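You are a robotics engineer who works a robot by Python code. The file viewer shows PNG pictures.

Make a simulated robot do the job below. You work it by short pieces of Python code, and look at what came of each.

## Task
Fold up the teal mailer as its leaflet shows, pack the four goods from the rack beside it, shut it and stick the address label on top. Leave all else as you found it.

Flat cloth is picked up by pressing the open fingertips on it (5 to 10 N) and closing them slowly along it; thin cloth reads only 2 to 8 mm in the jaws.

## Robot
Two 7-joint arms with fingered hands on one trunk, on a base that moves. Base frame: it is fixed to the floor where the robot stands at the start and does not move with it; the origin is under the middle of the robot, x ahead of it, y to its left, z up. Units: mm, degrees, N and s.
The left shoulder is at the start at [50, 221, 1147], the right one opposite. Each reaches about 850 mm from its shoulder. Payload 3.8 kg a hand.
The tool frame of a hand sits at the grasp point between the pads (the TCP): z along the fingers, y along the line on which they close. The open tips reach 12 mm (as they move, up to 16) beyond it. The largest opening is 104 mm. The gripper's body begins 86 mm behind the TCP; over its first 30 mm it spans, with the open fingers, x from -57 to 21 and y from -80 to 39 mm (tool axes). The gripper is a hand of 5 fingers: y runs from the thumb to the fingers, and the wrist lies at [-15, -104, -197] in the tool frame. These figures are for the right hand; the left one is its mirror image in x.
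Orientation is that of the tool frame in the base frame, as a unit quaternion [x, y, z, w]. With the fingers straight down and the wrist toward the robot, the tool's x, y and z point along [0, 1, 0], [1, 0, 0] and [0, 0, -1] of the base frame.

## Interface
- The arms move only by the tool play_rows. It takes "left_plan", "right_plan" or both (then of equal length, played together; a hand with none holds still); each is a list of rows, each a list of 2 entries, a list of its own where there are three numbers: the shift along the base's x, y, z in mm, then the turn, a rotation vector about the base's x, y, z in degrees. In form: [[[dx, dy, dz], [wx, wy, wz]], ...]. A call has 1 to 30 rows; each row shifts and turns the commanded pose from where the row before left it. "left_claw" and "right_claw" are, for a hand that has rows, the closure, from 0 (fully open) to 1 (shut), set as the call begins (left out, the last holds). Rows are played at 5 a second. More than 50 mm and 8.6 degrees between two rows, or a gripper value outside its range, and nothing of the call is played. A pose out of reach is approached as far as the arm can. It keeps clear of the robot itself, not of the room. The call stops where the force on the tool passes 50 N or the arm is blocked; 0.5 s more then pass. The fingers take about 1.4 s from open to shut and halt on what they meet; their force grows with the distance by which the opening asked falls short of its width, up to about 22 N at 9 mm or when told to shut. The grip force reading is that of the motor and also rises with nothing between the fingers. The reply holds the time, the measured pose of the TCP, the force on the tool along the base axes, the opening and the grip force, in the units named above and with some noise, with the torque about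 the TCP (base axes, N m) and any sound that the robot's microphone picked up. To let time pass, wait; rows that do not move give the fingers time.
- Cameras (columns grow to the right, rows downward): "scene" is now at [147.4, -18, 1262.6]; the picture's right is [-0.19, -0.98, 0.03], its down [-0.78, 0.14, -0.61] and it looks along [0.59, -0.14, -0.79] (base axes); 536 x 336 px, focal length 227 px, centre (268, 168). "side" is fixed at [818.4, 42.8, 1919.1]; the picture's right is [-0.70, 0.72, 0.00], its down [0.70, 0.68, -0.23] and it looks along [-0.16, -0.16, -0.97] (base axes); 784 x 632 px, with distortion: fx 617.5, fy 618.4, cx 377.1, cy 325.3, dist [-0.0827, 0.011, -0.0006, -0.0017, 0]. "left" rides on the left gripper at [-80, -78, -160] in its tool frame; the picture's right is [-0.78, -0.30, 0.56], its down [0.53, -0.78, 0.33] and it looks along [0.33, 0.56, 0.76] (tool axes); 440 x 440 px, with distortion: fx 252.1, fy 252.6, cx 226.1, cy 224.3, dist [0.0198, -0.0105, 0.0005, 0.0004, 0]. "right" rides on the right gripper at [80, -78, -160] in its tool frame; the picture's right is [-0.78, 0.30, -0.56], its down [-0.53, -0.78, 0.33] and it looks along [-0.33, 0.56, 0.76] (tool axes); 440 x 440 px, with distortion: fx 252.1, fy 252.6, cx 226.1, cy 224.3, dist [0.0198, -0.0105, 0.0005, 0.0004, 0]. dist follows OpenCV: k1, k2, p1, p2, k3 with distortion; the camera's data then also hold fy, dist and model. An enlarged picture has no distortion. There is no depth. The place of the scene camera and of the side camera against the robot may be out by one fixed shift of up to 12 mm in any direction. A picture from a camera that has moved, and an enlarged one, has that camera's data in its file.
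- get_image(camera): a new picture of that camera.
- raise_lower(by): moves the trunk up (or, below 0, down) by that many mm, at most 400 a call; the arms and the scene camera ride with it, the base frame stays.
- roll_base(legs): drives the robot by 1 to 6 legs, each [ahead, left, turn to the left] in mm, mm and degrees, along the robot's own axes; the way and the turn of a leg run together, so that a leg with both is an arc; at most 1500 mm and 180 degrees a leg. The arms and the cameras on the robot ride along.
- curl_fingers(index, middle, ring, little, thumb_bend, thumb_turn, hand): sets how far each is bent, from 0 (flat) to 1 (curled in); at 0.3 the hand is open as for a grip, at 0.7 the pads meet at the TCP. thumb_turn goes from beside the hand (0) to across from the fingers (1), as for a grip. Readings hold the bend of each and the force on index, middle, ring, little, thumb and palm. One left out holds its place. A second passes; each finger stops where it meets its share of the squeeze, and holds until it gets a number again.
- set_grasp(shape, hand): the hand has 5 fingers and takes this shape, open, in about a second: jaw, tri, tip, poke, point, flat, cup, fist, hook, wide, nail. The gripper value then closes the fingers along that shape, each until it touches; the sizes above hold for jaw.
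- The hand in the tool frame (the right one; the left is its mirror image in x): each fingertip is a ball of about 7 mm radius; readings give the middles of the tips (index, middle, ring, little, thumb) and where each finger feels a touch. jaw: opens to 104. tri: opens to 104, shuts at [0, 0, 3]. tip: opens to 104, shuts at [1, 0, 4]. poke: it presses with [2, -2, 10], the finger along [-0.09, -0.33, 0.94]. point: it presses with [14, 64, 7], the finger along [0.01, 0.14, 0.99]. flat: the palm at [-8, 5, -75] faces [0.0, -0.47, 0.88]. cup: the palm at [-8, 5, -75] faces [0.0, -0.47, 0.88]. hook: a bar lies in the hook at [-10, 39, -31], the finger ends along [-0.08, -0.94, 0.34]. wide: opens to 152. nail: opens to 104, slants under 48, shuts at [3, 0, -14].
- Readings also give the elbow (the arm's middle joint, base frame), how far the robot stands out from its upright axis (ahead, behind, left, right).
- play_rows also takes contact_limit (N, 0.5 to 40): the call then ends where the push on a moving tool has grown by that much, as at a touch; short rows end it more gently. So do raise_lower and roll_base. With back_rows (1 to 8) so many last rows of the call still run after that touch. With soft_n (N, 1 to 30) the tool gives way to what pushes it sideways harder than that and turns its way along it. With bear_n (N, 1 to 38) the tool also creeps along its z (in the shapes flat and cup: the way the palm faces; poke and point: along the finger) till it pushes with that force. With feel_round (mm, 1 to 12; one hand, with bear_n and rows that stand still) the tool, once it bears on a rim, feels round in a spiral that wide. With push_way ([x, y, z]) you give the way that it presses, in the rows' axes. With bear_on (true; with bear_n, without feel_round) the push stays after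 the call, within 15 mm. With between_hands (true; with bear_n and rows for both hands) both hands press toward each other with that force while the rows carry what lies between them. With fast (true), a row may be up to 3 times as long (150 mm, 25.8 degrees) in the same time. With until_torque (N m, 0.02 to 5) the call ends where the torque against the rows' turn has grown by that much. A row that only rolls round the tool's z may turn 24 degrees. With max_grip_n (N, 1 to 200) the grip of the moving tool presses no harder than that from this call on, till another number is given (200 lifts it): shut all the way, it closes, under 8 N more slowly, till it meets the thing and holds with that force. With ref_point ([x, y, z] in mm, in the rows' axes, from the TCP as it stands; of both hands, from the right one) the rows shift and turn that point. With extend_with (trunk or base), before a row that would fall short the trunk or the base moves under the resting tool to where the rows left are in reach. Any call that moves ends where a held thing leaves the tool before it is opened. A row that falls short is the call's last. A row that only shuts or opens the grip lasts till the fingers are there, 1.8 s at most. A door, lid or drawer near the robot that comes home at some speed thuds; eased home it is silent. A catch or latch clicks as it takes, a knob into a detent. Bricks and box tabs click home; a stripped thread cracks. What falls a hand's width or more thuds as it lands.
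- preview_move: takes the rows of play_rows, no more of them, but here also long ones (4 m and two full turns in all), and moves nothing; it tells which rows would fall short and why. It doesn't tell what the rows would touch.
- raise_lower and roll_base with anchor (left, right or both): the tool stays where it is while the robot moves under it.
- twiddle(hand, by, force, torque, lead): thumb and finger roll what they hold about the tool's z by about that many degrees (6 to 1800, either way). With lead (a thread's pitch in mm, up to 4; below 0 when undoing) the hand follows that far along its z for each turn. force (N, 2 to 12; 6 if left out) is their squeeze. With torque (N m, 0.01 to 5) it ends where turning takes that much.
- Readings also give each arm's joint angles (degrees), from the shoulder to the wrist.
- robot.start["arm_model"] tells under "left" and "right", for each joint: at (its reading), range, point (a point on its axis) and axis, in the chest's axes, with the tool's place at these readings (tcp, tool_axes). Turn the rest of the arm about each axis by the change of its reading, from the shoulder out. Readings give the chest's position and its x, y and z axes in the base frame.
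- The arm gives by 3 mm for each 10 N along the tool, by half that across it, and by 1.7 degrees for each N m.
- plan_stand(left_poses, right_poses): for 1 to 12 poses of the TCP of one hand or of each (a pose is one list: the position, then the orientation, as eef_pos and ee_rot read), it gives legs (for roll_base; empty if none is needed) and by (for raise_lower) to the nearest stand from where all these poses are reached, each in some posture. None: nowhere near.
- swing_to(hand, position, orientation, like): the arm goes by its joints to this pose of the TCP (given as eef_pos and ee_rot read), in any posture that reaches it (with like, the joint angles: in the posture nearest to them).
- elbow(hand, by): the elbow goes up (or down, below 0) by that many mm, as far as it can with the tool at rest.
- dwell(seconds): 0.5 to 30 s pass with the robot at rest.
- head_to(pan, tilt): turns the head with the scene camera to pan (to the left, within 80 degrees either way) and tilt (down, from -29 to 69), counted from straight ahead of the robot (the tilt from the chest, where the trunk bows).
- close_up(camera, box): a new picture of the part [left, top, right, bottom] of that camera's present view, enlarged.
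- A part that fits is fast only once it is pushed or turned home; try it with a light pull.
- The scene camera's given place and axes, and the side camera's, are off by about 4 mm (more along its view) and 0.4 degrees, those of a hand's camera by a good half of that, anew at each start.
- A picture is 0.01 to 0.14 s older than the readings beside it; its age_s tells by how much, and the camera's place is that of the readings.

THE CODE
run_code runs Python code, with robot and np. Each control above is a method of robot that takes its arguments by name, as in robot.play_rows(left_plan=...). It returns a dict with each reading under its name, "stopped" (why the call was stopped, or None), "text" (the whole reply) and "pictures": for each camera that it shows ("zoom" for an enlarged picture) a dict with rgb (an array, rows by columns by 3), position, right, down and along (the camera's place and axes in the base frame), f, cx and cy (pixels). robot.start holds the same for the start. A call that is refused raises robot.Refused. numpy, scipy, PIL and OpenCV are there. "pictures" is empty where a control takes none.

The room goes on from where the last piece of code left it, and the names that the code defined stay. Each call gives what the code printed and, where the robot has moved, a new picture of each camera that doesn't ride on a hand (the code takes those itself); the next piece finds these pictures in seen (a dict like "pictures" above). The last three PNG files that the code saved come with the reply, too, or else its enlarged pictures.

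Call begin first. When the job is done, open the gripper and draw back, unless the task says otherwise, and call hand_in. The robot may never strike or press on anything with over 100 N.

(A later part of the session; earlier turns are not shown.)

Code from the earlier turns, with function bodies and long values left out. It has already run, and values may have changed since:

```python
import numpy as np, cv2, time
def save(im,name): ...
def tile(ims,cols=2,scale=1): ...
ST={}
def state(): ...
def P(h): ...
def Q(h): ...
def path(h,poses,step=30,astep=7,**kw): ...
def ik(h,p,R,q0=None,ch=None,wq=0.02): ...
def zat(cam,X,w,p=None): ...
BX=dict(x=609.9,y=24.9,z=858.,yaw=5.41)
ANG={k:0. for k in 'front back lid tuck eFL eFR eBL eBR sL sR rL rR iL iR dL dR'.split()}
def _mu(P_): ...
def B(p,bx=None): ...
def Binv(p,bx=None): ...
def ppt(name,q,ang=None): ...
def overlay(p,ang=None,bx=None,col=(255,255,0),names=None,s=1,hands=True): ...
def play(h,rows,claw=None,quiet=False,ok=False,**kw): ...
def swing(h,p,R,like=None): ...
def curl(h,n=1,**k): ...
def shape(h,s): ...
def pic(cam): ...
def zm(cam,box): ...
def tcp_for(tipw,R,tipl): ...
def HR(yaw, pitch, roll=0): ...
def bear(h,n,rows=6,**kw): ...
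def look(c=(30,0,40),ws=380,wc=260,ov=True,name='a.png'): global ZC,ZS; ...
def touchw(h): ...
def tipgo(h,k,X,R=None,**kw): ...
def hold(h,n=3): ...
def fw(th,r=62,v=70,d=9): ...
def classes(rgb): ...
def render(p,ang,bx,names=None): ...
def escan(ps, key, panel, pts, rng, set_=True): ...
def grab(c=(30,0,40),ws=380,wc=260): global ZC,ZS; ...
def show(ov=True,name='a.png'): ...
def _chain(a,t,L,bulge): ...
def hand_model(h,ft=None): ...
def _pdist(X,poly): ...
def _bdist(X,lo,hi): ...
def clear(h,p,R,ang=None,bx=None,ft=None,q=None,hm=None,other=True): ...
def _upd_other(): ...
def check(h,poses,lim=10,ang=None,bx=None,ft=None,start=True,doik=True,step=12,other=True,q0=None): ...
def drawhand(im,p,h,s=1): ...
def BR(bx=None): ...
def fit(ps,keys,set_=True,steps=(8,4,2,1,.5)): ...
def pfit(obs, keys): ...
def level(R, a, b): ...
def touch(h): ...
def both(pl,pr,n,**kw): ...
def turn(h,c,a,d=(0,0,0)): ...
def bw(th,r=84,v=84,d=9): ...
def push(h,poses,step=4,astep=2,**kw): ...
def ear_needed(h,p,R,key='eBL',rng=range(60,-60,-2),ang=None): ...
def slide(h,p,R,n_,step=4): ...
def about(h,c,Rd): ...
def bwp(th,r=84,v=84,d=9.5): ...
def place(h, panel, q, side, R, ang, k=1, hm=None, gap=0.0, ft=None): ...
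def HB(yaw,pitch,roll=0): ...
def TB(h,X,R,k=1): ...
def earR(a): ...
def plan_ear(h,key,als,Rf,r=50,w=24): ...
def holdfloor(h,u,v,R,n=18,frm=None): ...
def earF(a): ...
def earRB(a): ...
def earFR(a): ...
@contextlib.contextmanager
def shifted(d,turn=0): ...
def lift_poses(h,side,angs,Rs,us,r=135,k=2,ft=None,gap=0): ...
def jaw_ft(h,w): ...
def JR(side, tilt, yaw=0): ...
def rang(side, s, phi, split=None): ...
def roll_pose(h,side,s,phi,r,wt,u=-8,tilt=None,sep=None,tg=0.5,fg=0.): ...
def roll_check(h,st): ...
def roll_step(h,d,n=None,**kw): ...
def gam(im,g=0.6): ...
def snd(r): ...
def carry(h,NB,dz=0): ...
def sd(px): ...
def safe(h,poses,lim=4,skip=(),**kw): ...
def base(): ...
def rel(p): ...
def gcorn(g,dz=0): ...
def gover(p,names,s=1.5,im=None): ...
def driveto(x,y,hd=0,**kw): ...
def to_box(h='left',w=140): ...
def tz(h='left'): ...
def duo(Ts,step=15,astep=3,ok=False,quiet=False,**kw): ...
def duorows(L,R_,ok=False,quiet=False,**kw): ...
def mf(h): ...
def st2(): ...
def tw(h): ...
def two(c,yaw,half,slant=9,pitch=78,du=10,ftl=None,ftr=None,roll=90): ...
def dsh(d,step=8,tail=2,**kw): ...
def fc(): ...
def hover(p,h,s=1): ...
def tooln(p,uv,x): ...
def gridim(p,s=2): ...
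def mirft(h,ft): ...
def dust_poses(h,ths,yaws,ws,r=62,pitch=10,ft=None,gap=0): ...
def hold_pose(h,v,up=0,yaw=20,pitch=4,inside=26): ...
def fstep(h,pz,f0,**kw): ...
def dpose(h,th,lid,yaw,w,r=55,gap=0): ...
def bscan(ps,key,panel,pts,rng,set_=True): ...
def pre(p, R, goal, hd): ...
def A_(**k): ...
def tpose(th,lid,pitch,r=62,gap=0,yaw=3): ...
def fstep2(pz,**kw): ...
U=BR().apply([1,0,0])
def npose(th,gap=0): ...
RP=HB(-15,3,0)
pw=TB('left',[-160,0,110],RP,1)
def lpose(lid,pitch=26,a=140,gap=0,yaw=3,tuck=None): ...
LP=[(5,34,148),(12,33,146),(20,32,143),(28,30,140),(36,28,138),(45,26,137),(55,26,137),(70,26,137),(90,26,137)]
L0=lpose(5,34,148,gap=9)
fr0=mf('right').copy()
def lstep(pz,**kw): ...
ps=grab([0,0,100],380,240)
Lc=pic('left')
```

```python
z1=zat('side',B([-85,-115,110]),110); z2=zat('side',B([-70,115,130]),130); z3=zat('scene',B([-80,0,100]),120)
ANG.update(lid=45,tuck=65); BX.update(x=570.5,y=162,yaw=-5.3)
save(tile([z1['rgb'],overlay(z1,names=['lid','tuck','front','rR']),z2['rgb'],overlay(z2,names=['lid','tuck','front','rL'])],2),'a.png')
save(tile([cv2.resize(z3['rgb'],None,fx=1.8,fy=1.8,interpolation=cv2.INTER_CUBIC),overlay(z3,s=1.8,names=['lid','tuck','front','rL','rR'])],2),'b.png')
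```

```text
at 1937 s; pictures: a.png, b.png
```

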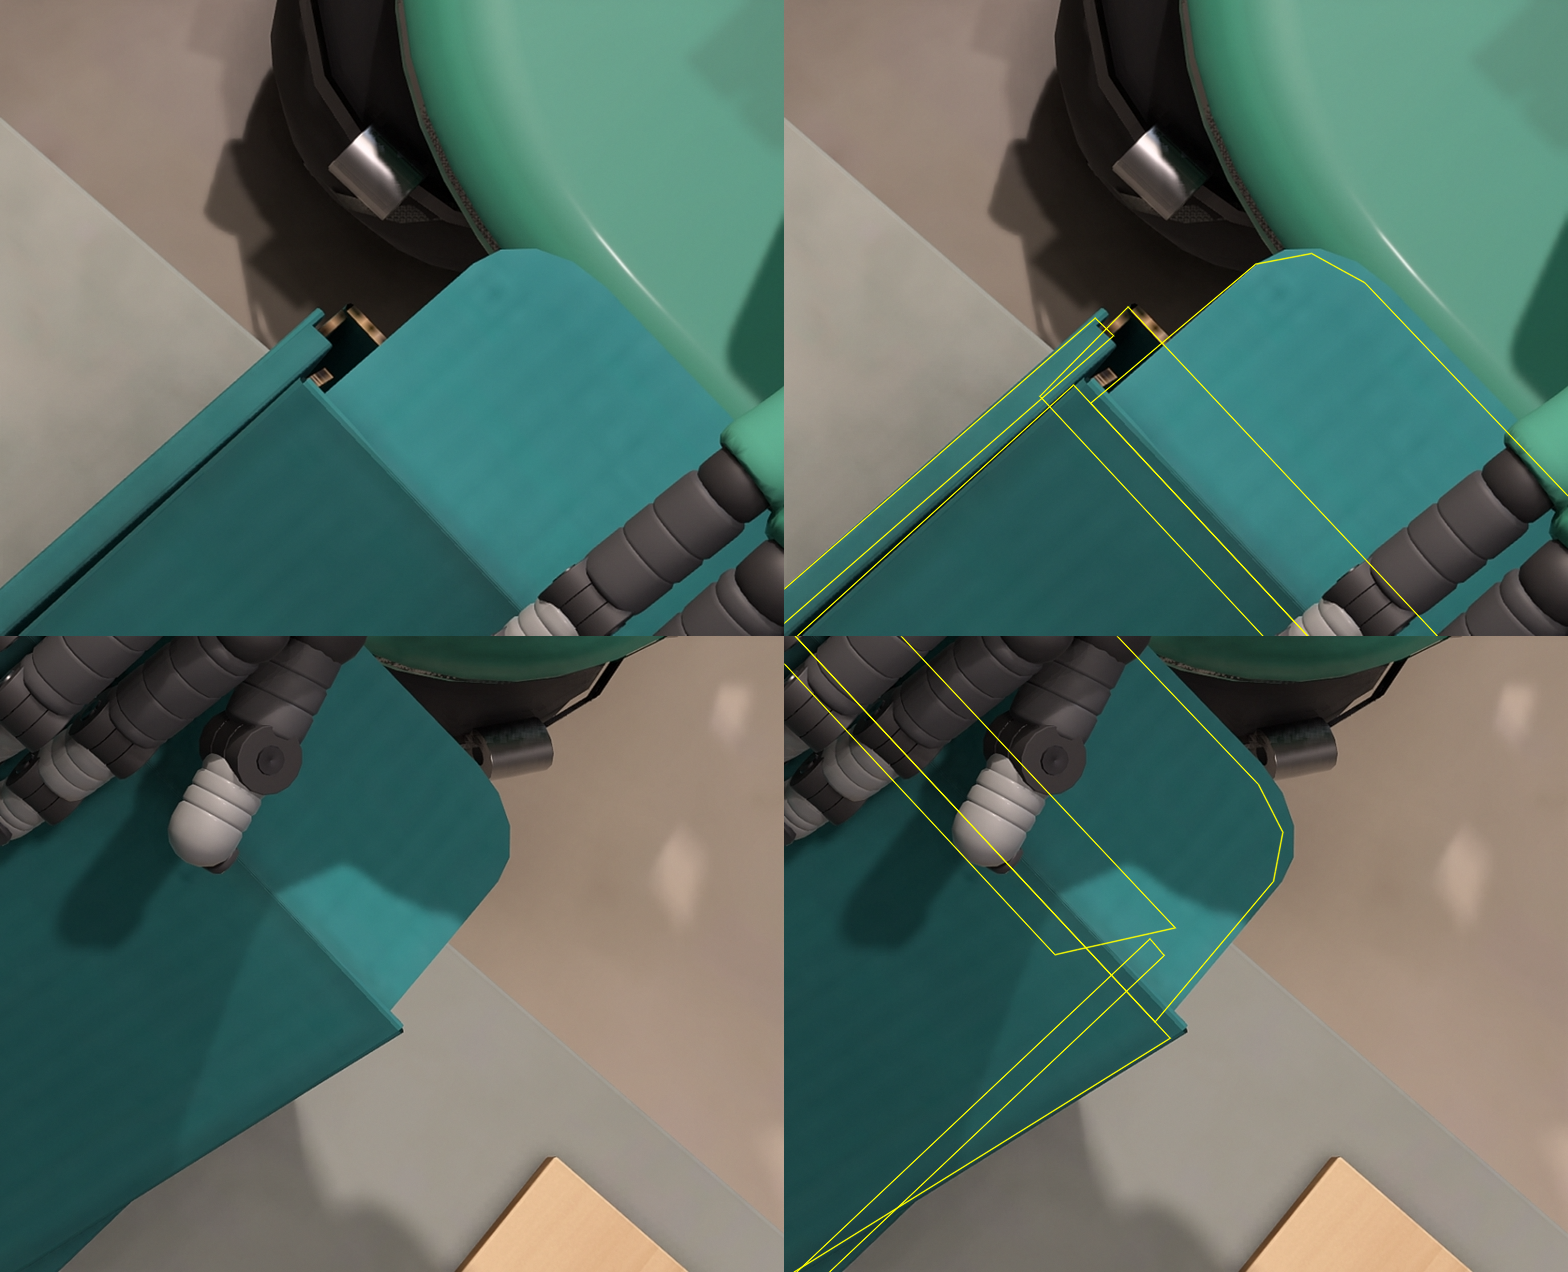

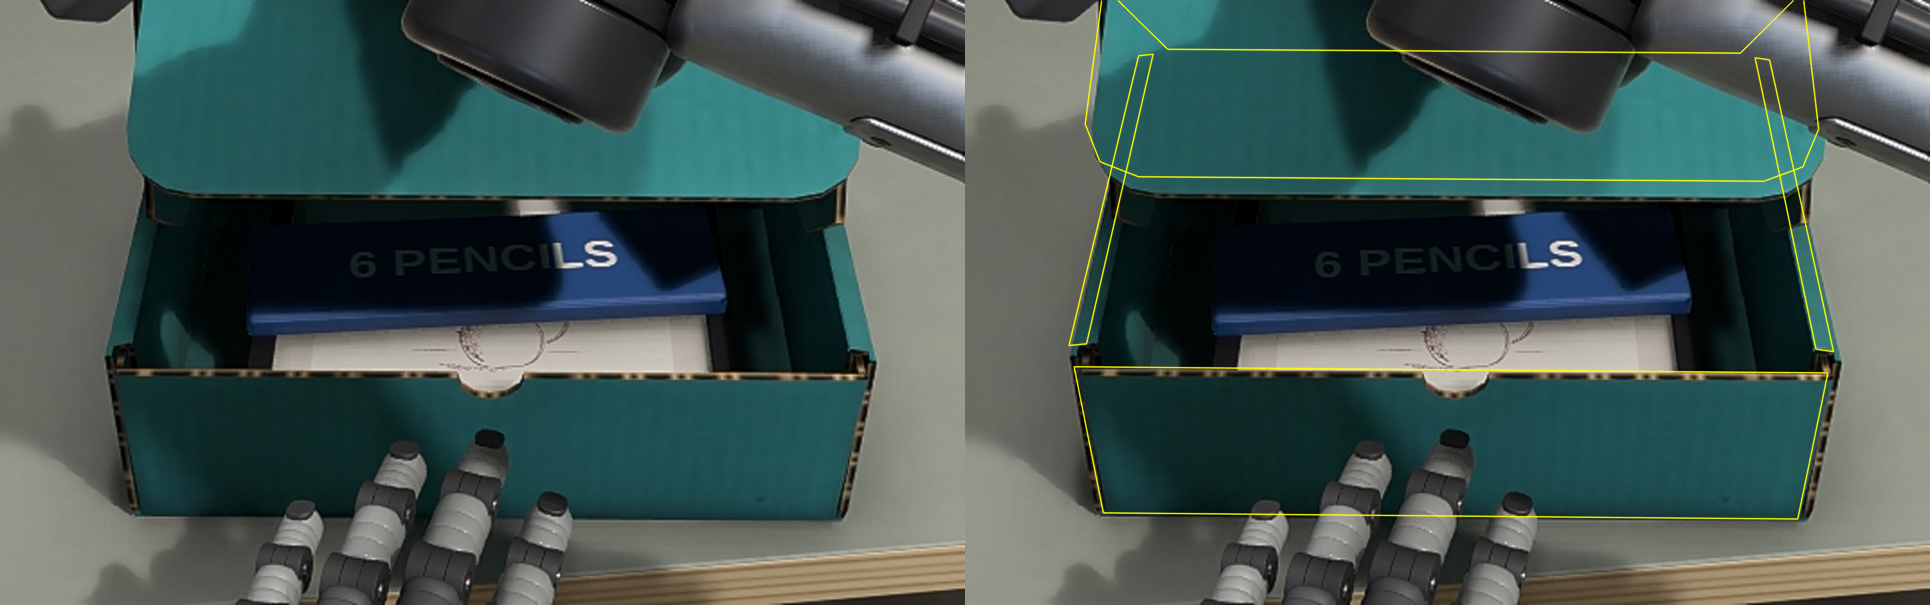

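```python
ANG.update(lid=46.5,tuck=66); BX.update(x=570.,y=161.5,yaw=-5.4); U=BR().apply([1,0,0]); V=BR().apply([0,1,0])
def kpose(lid,th,r=52,pitch=8,gap=0,yaw=-12): return place('left','tuck',(323.5+r,0),-1,HB(yaw,pitch,0),A_(lid=lid,tuck=th),k=1,gap=gap)
def hh_gap(pl,pr):
    S,N=hand_model('left'); S2,N2=hand_model('right'); XL=pl[0]+pl[1].apply(S[:,:3]); X=pr[0]+pr[1].apply(S2[:,:3])
    D=np.linalg.norm(X[:,None]-XL[None],axis=2)-S[None,:,3]-S2[:,3:4]; i,j=np.unravel_index(D.argmin(),D.shape); return round(D.min()),N2[i],N[j]
SEQ=[(55,66,56),(55,80,56),(55,92,55),(58,99,54),(62,99,52),(66,99,48),(69,98,44)]
ql=None
for l,t,r_ in SEQ:
    pl=kpose(l,t,r_); pr=lpose(l,33,133); an=A_(lid=l,tuck=t); tip=ppt('tuck',[[398,0,-1.7]],an)[0]
    ql,e,a,_=ik('left',*pl,ql)
    print(l,t,'tip',tip.round(1),'Ltip',Binv(pl[0]+pl[1].apply(ST['left_fingertips'][1])).round(),hh_gap(pl,pr),{k:(round(v[0]),v[1]) for k,v in clear('left',*pl,an,other=False).items() if v[0]<12},np.round(ql).astype(int).tolist(),round(e))
print(ppt('front',[[-163,0,0]]))
```

```text
55 66 tip [-110.5    0.   139.5] Ltip [-98.  -0. 155.] (60, 'thumb0', 'ring2') {'tuck': (0, 'middle_tip')} [14, 28, -53, 124, -28, -59, 57] 0
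55 80 tip [-99.9   0.  124.7] Ltip [-92.   0. 143.] (62, 'middle_tip', 'middle_tip') {'tuck': (0, 'middle_tip')} [14, 28, -53, 121, -29, -57, 58] 0
55 92 tip [-88.2   0.  114.4] Ltip [-83.  -0. 135.] (58, 'middle_tip', 'middle_tip') {'tuck': (0, 'middle_tip')} [14, 27, -52, 119, -29, -56, 59] 0
58 99 tip [-81.7   0.  101. ] Ltip [-80.  -0. 123.] (54, 'middle_tip', 'middle_tip') {'tuck': (0, 'middle_tip')} [14, 27, -53, 116, -30, -54, 60] 0
62 99 tip [-82.7   0.   89.4] Ltip [-82.   0. 113.] (53, 'middle_tip', 'middle_tip') {'tuck': (0, 'middle_tip')} [13, 27, -53, 115, -32, -53, 61] 0
66 99 tip [-82.8   0.   77.7] Ltip [-83.  -0. 105.] (49, 'middle_tip', 'middle_tip') {'tuck': (0, 'middle_tip')} [13, 27, -53, 114, -33, -52, 62] 0
69 98 tip [-83.6   0.   69.4] Ltip [-83.  -0. 101.] (46, 'middle_tip', 'middle_tip') {'front': (9, 'index_tip'), 'tuck': (0, 'middle_tip')} [12, 27, -53, 114, -34, -51, 63] 0
[[-87.4   0.   80.3]]
at 1937 s; pictures: none, as the robot has not moved
```

```python
lstep(lpose(51,30,133),step=3); lstep(lpose(55,33,133),step=3); ANG['lid']=55
k0=kpose(55,66,56,gap=12)
safe('left',[(np.r_[P('left')[:2],k0[0][2]+5],k0[1]),k0],lim=5,step=12,astep=3)
state(); fl0=mf('left').copy()
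def kstep(pz,**kw):
    r=push('left',[pz],**kw); snd(r); state()
    print('FL',BR().inv().apply(mf('left')-fl0),ST['left_finger forces'][:4],touch('left'),'FR',BR().inv().apply(mf('right')-fr0),ST['right_finger forces'][:3])
for t,r_ in ((66,56),(78,56),(88,55),(96,54)):
    print(t,end=' '); kstep(kpose(55,t,r_),step=3)
ANG['tuck']=96
def look3():
    global z1,z2,z3,Lc
    z1=zat('side',B([-85,-115,100]),110); z2=zat('side',B([-70,115,110]),130); z3=zat('scene',B([-80,0,105]),130); Lc=pic('left')
    nm=['lid','tuck','front','rR','rL']
    save(tile([z1['rgb'],overlay(z1,names=nm),z2['rgb'],overlay(z2,names=nm)],2),'a.png')
    save(tile([cv2.resize(z3['rgb'],None,fx=1.8,fy=1.8,interpolation=cv2.INTER_CUBIC),overlay(z3,s=1.8,names=nm)],2),'b.png')
    zl=zat('left',B([-85,-70,100]),200,Lc); save(tile([cv2.resize(gam(zl['rgb']),None,fx=1.6,fy=1.6),overlay(zl,s=1.6,names=nm)],2),'c.png')
look3()
```

```text
FR [ 0.9 -0.3  0.7] [0.0, 0.1, 1.3, 0.1] {'ring': [-13.0, -16.0, 175.0]}
FR [ 0.7 -0.2  0.6] [0.0, 1.7, 0.0, 0.0] {'mid': [-24.0, 5.0, 157.0]}
0 [348. 196. 949.]  
1 [388. 185. 944.]  
l p [385.9 184.3 944.7] F [-0.4 -0.6 -0.7] w 0.0 ff [0.0, 0.0, 0.0, 0.0, 0.0, 0.1] q [12, 28, -52, 126, -28, -61, 54]
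66 FL [-0.5 -0.1  1.1] [0.0, 0.6, 0.0, 0.1] {'mid': [-93.0, -0.0, 149.0]} FR [ 0.1 -0.5 -0.5] [0.0, 0.0, 0.0]
78 FL [-1.   0.5  0.8] [0.1, 0.7, 0.0, 0.0] {'mid': [-91.0, -0.0, 141.0]} FR [ 0.2 -0.2 -0.3] [0.1, 0.0, 0.0]
88 FL [-2.4  0.5  1.4] [0.0, 2.7, 0.0, 0.1] {'mid': [-81.0, -0.0, 131.0]} FR [ 0.1 -0.3 -0.4] [0.0, 0.0, 0.0]
96 FL [-2.9 -0.1  1. ] [0.0, 2.9, 0.0, 0.0] {'mid': [-77.0, -1.0, 136.0]} FR [ 0.9 -0.   0.2] [0.0, 0.8, 0.0]
at 1952 s; pictures: scene, side, a.png, b.png, c.png
```

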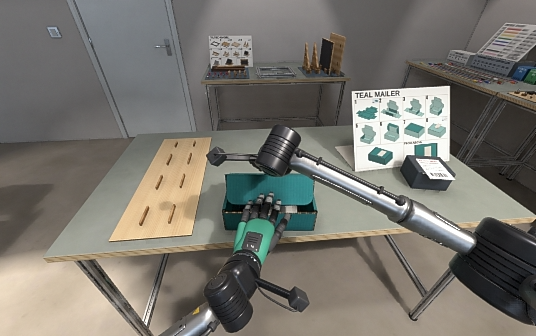

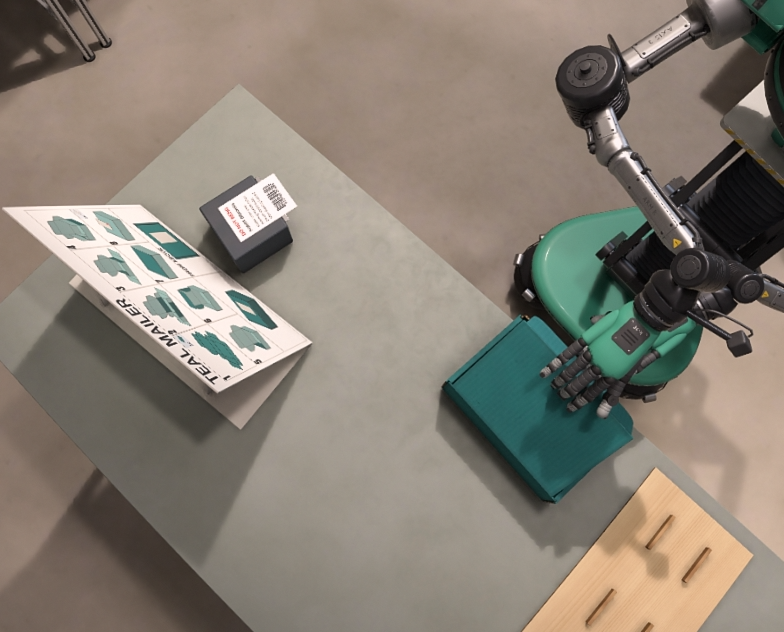

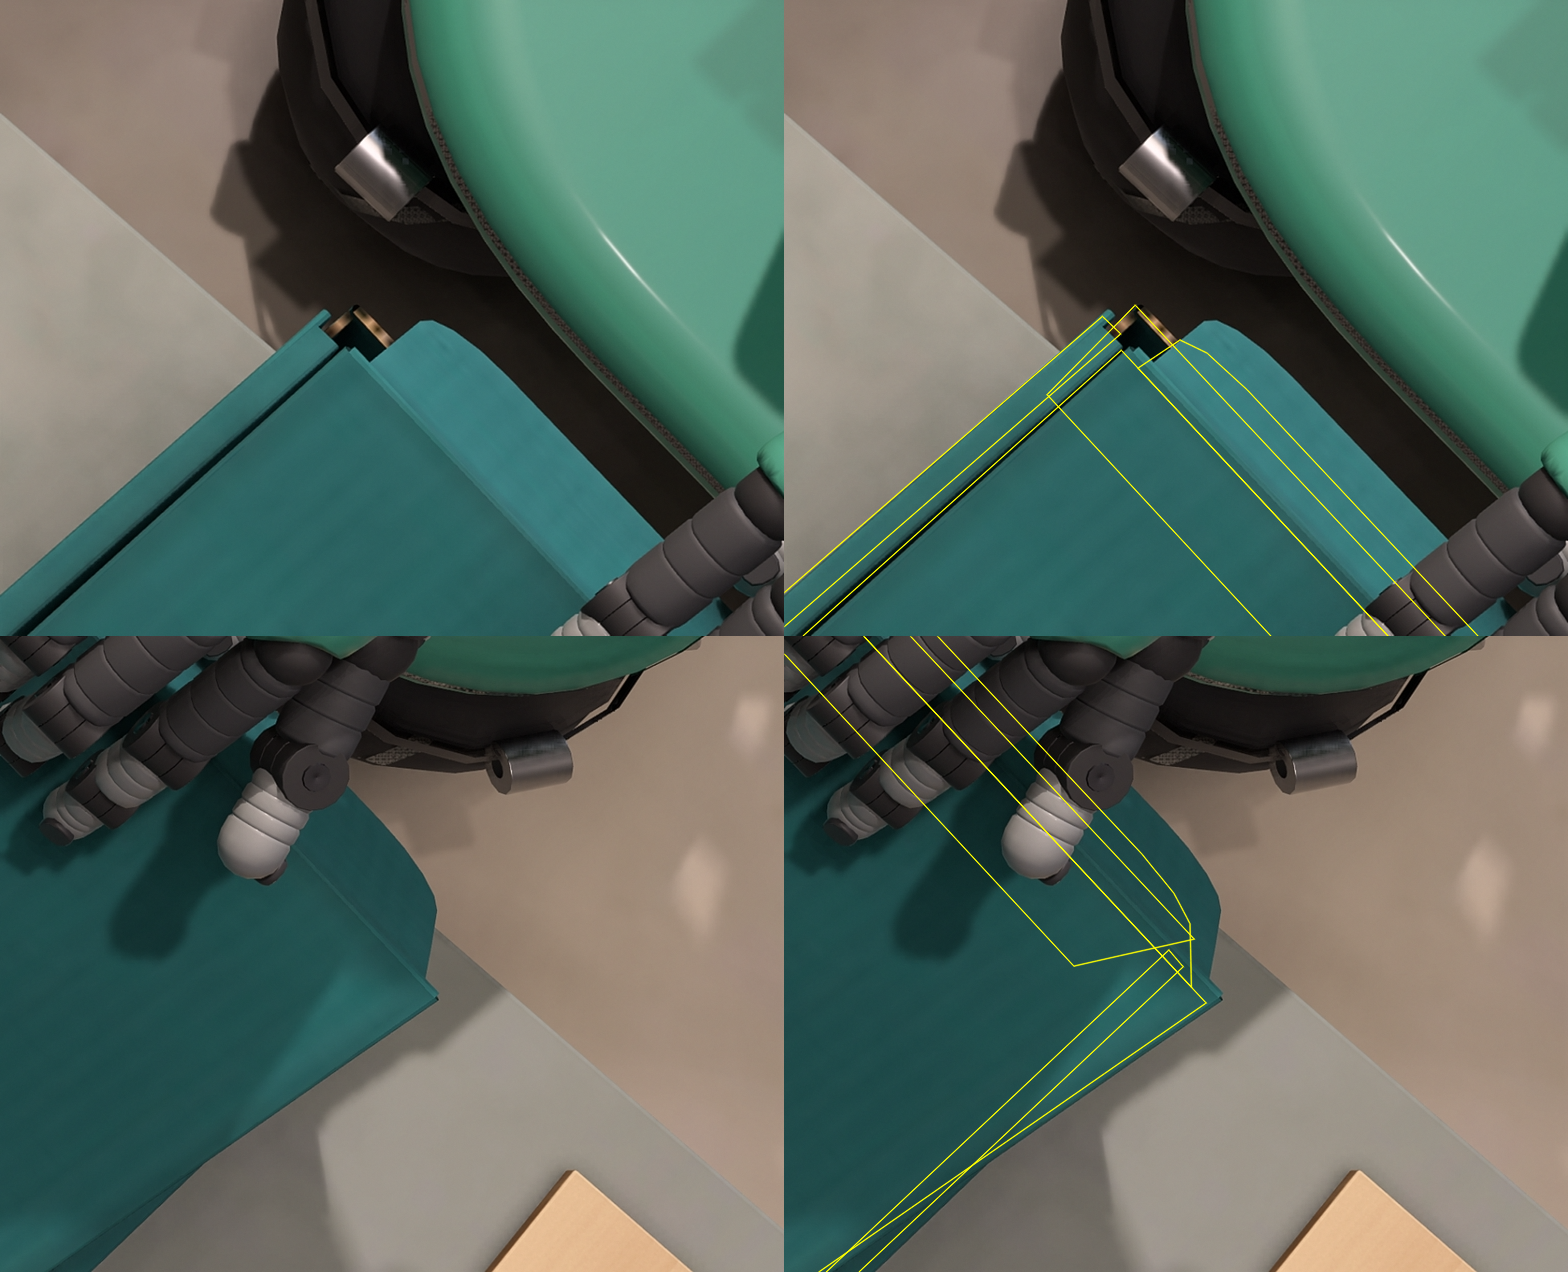

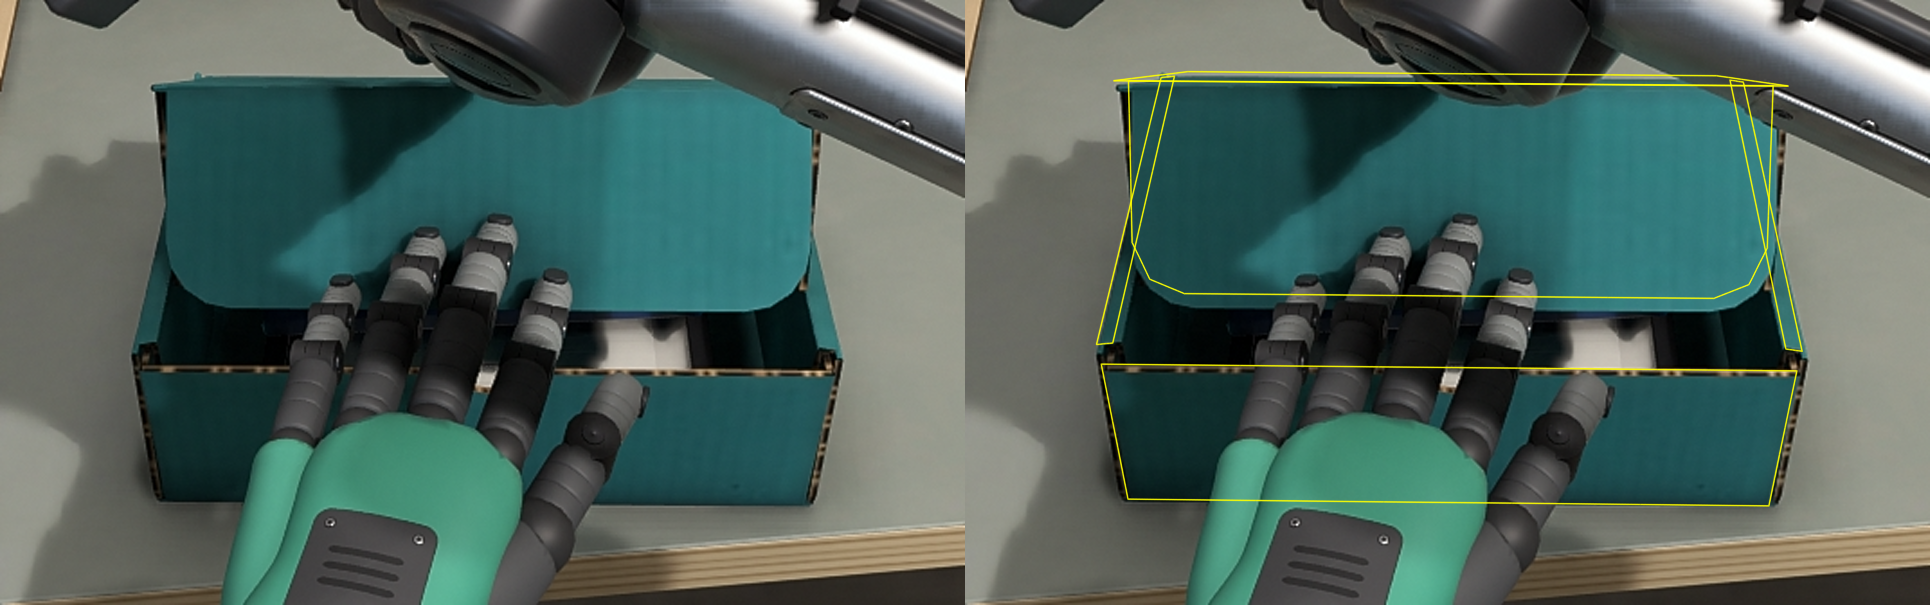

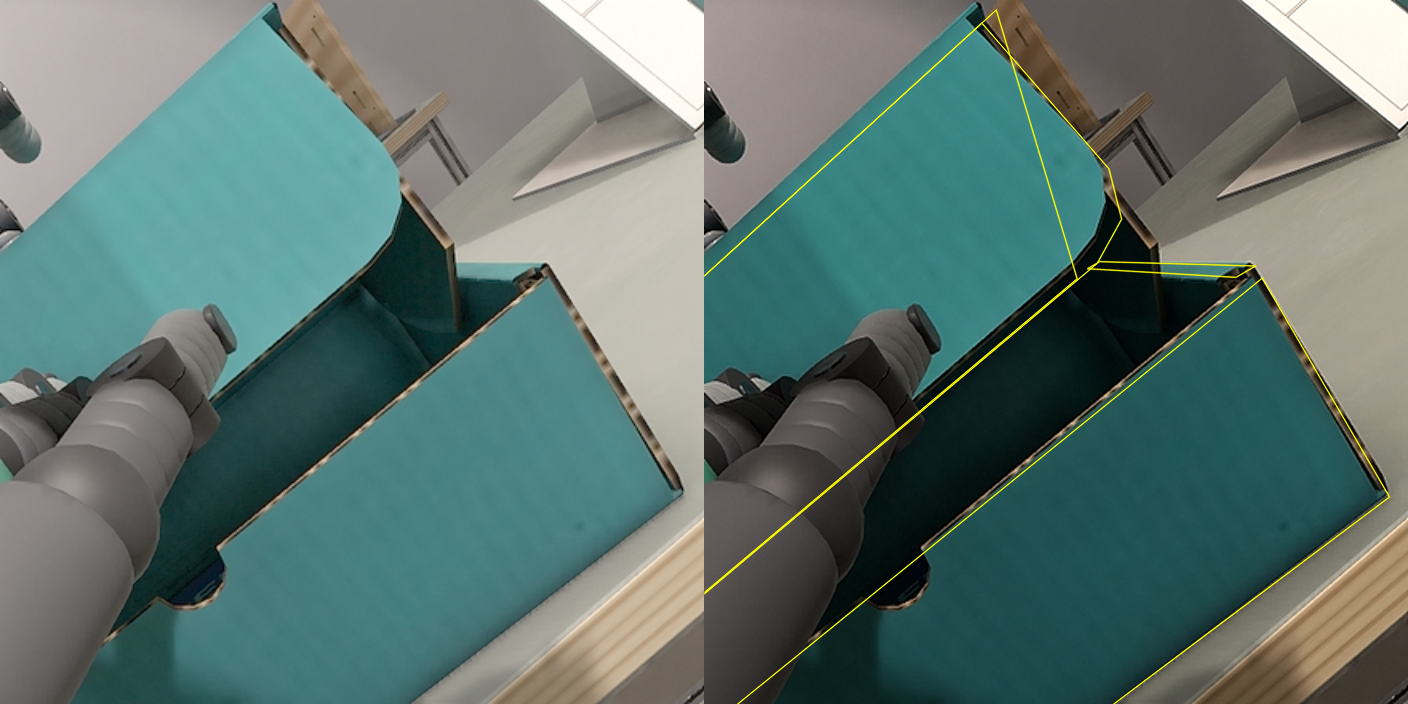

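```python
def both(l,t,r_,pt=33):
    r=duo({'left':kpose(l,t,r_),'right':lpose(l,pt,133)},step=2,astep=2,ok=True,quiet=True); snd(r); state()
    print(l,t,'FL',BR().inv().apply(mf('left')-fl0),ST['left_finger forces'][:4],touch('left'),'FR',BR().inv().apply(mf('right')-fr0),ST['right_finger forces'][:3])
both(57,100,54); both(60,103,53)
ANG.update(lid=60.5,tuck=99); look3()
```

```text
57 100 FL [-1.9  0.2  1.6] [0.1, 2.8, 0.1, 0.0] {'mid': [-71.0, 0.0, 120.0]} FR [ 0.  -0.2 -0.1] [0.0, 0.0, 0.1]
60 103 FL [-2.6  0.9  1.4] [0.0, 2.3, 0.1, 0.0] {'mid': [-71.0, -1.0, 117.0]} FR [-0.3 -0.2 -0. ] [0.0, 0.0, 0.0]
at 1957 s; pictures: scene, side, a.png, b.png, c.png
```

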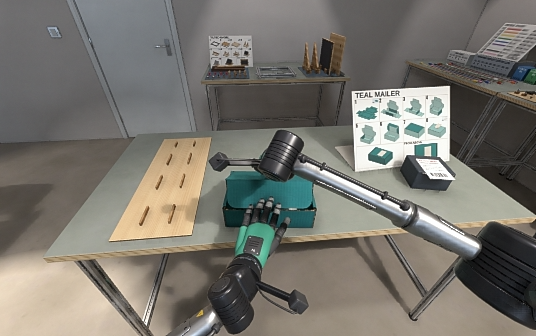

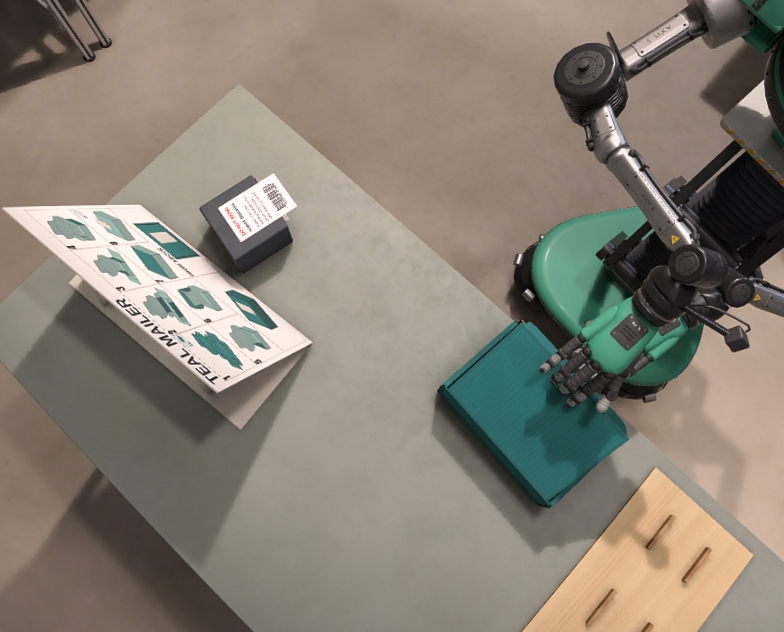

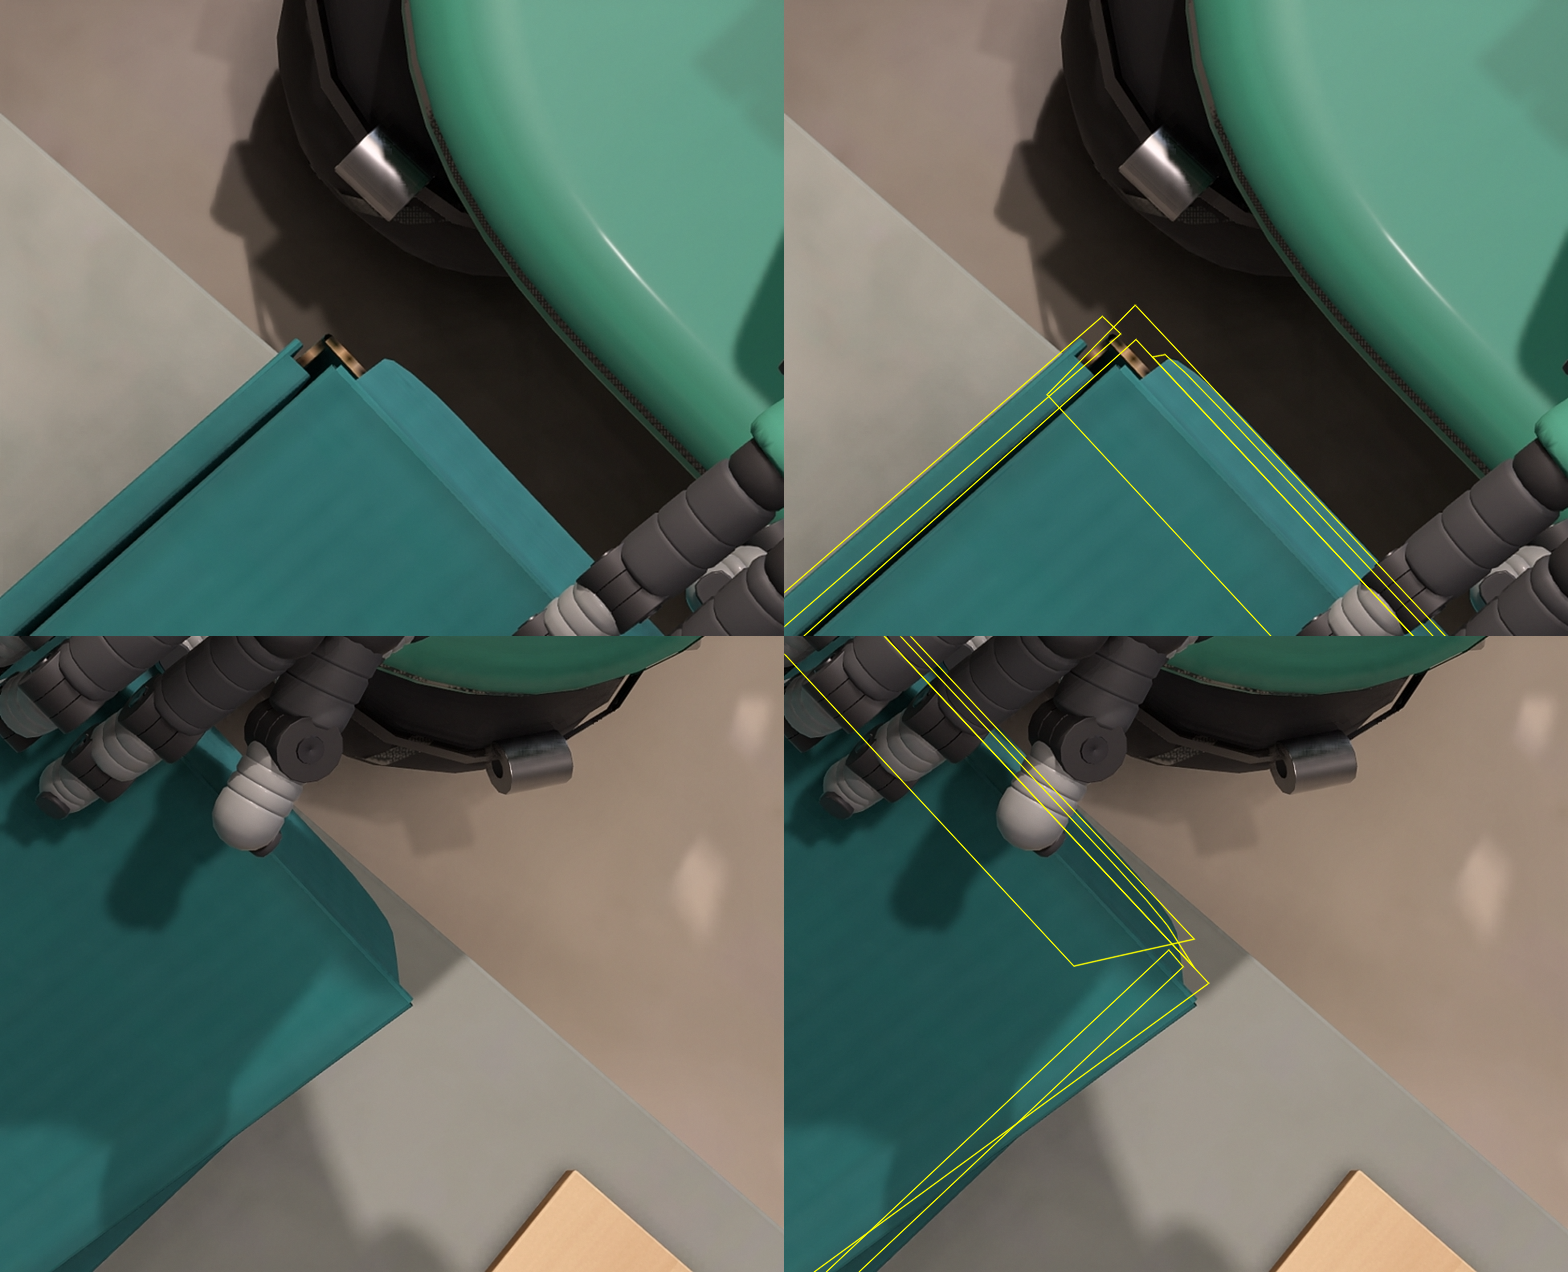

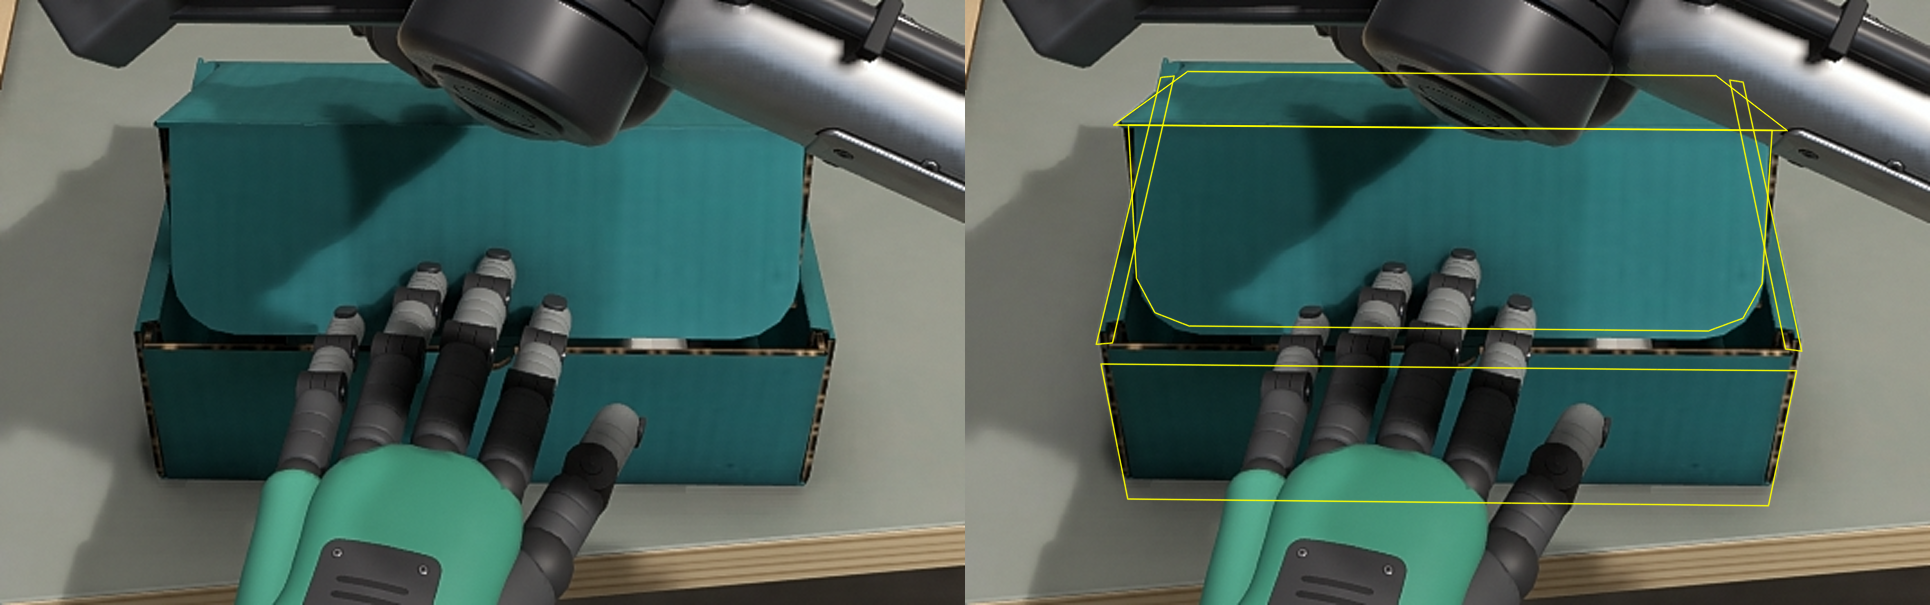

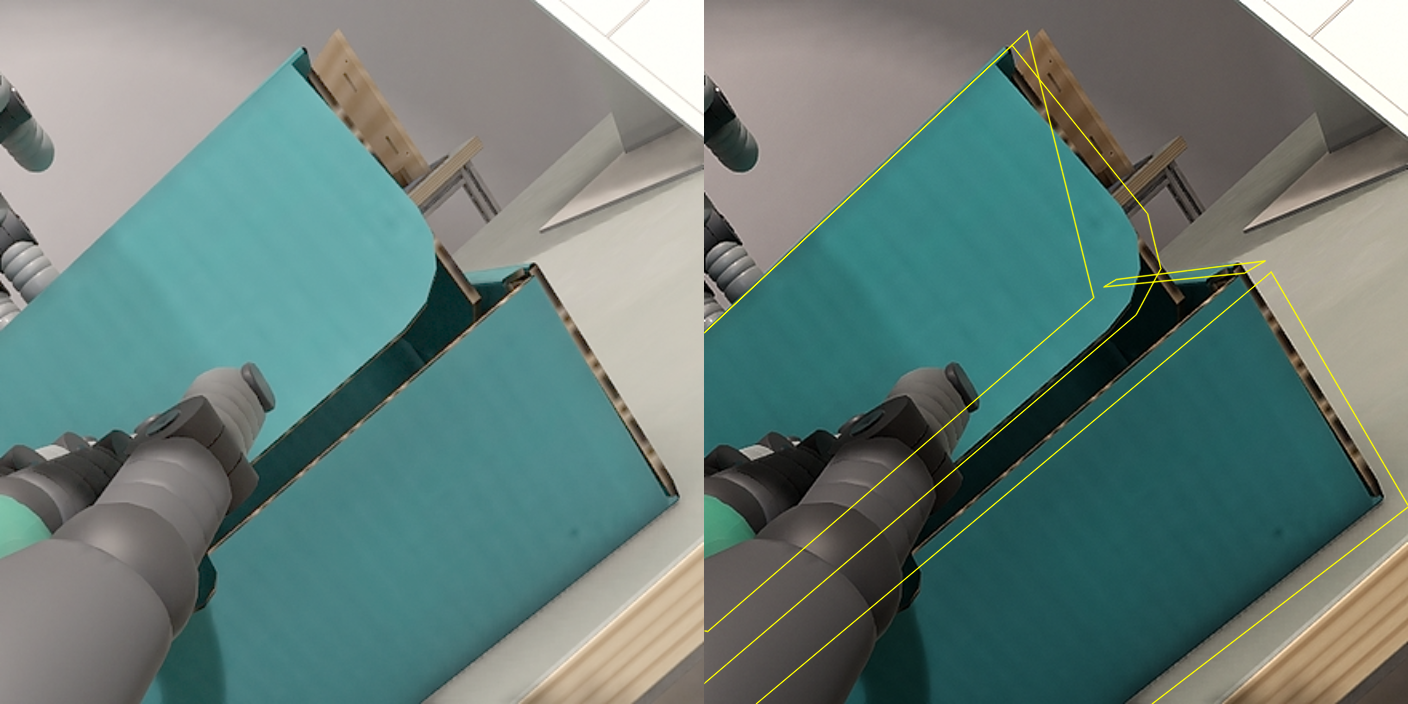

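```python
d=9.8*U; BX['x']+=d[0]; BX['y']+=d[1]; ANG.update(lid=61.5,tuck=91)
nm=['lid','tuck','front','rR','rL']
save(tile([overlay(z1,names=nm),overlay(z2,names=nm),overlay(z3,s=1.45,names=nm),overlay(zat('left',B([-85,-70,100]),200),s=1.4,names=nm)],2),'a.png')
RB=HB(3,50,0)
bs=place('right','back',(82.5+66,0),-1,RB,ANG,k=1)
print(Binv(bs[0]+bs[1].apply(ST['right_fingertips'])).round().tolist(),{k:(round(v[0]),v[1]) for k,v in clear('right',*bs).items() if v[0]<30})
via=[(P('right')+[0,0,25],Q('right')),(bs[0]+12*U+[0,0,75],RB),(bs[0]+10*U,RB)]
check('right',via,lim=25)
```

```text
[[98.0, 23.0, 68.0], [93.0, -0.0, 66.0], [95.0, -17.0, 70.0], [114.0, -39.0, 96.0], [98.0, 51.0, 115.0]] {'back': (0, 'middle_tip'), 'lid': (6, 'ring2')}
0 [ 490.  177. 1032.] q [65, 21, -64, 101, 25, -89, 61] err 0 marg 26 lid:middle_tip 10 tuck:middle_tip 15
1 [ 630.  164. 1006.] q [87, -13, -59, 14, 46, -66, 25] err 1 marg 10 lid:middle_tip 24
2 [628. 164. 931.] q [81, -13, -67, 11, 50, -57, 26] err 3 marg 9 back:middle_tip 10 lid:middle_tip 11
at 1957 s; pictures: a.png
```

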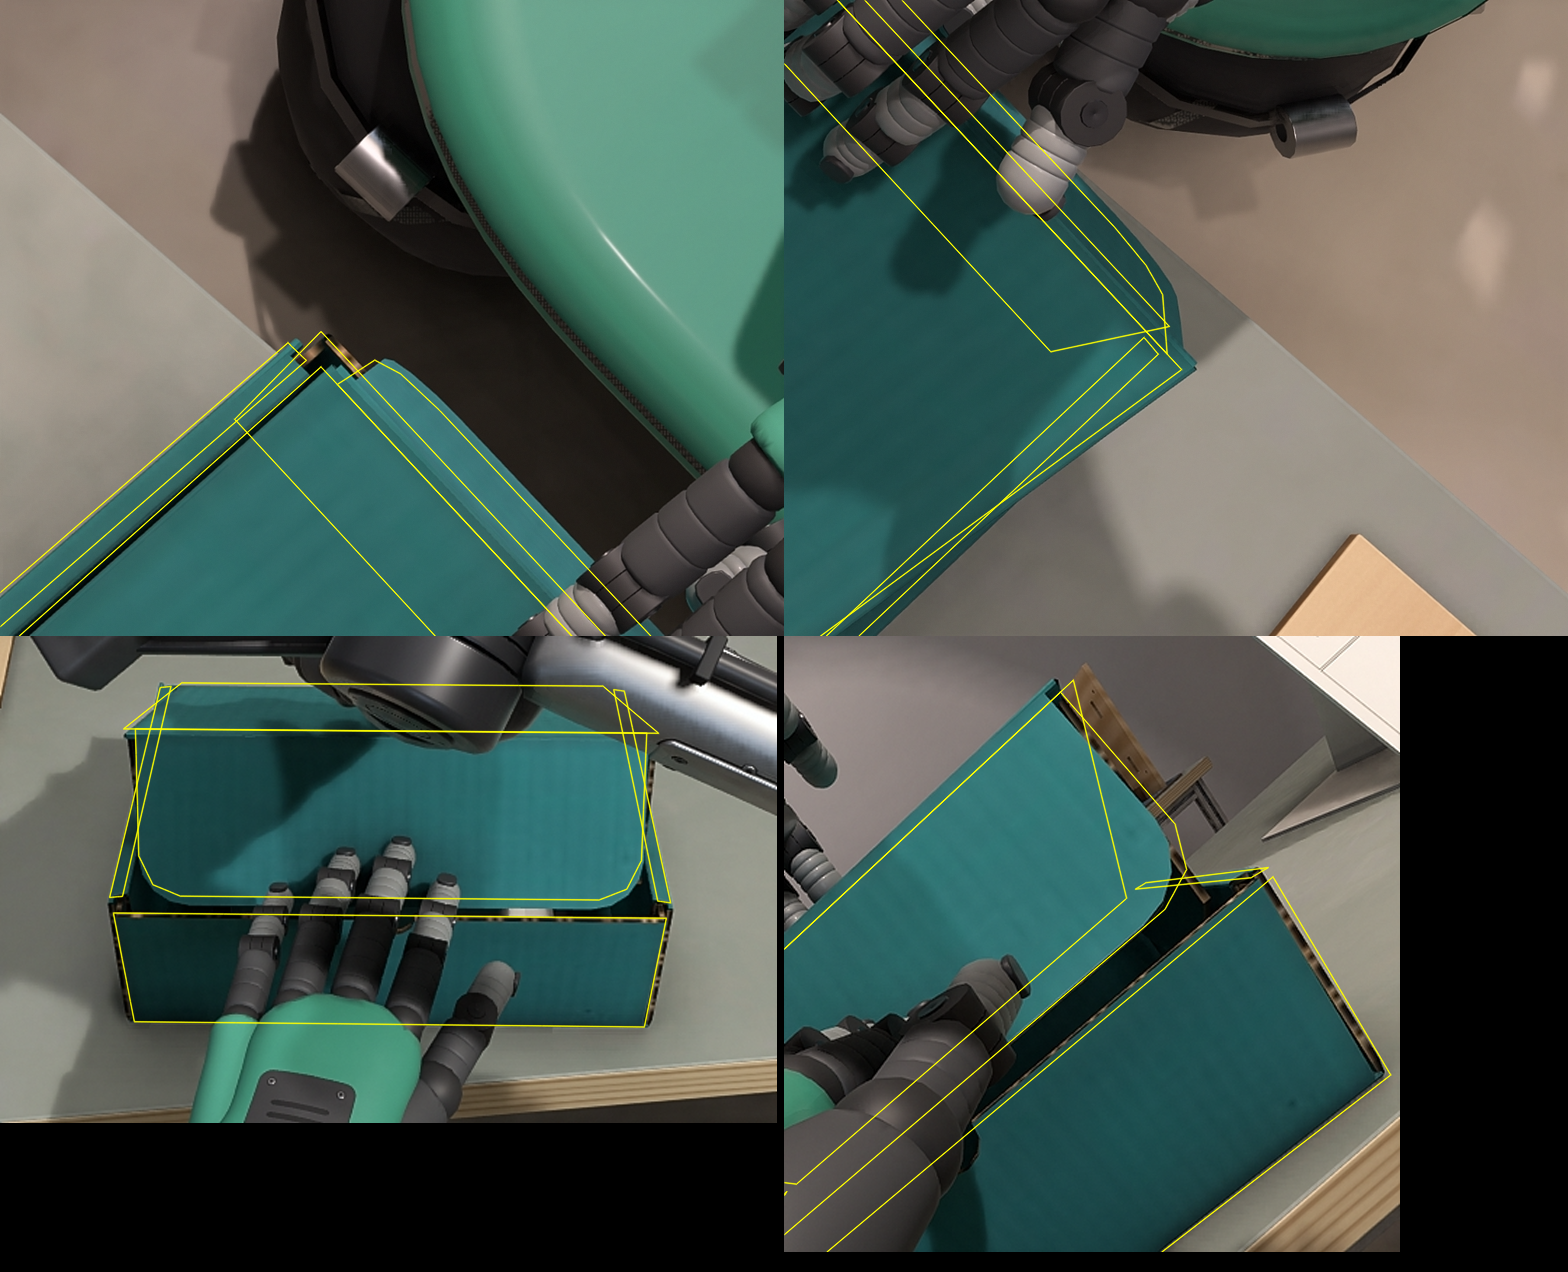

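```python
RB=HB(10,36,0)
bs=place('right','back',(82.5+68,-5),-1,RB,ANG,k=1)
print(Binv(bs[0]+bs[1].apply(ST['right_fingertips'])).round().tolist(),{k:(round(v[0]),v[1]) for k,v in clear('right',*bs).items() if v[0]<30})
via=[(P('right')+[0,0,22]+8*U,Q('right')),(bs[0]+12*U+[0,0,60],RB),(bs[0]+9*U,RB)]
w=check('right',via,lim=25)
if w>3:
    path('right',via,step=10,astep=3)
    state(); fr0=mf('right').copy()
    print('FL',BR().inv().apply(mf('left')-fl0),ST['left_finger forces'][:4],touch('left'))
    push('right',[(bs[0]+1*U,RB)],step=2); state(); print(BR().inv().apply(mf('right')-fr0),ST['right_finger forces'],touch('right'))
    look3()
```

```text
[[95.0, 18.0, 71.0], [93.0, -5.0, 68.0], [96.0, -21.0, 72.0], [111.0, -43.0, 102.0], [80.0, 44.0, 118.0]] {'back': (0, 'middle_tip'), 'lid': (4, 'index2'), 'tuck': (9, 'wrist')}
0 [ 498.  176. 1029.] q [65, 21, -64, 99, 25, -87, 61] err 0 marg 28 lid:middle_tip 22
1 [627. 152. 979.] q [71, 9, -62, 57, 35, -62, 36] err 0 marg 32 lid:middle_tip 24
2 [624. 153. 919.] q [67, 8, -64, 53, 32, -55, 38] err 0 marg 31 back:middle_tip 9 lid:middle_tip 10 tuck:wrist 14
r p [623.5 153.1 920. ] F [0.4 0.4 0.2] w 40.1 ff [0.0, 0.1, 0.1, 0.0, 0.1, 0.0] q [67, 7, -65, 52, 33, -55, 38]
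FL [-2.2  0.1  0.9] [0.0, 1.9, 0.0, 0.0] {'mid': [-81.0, -0.0, 112.0]}
[-0.3 -0.5  0.4] [0.1, 0.0, 0.1, 0.1, 0.0, 0.0] {'mid': [90.0, -5.0, 63.0]}
at 1965 s; pictures: scene, side, a.png, b.png, c.png
```

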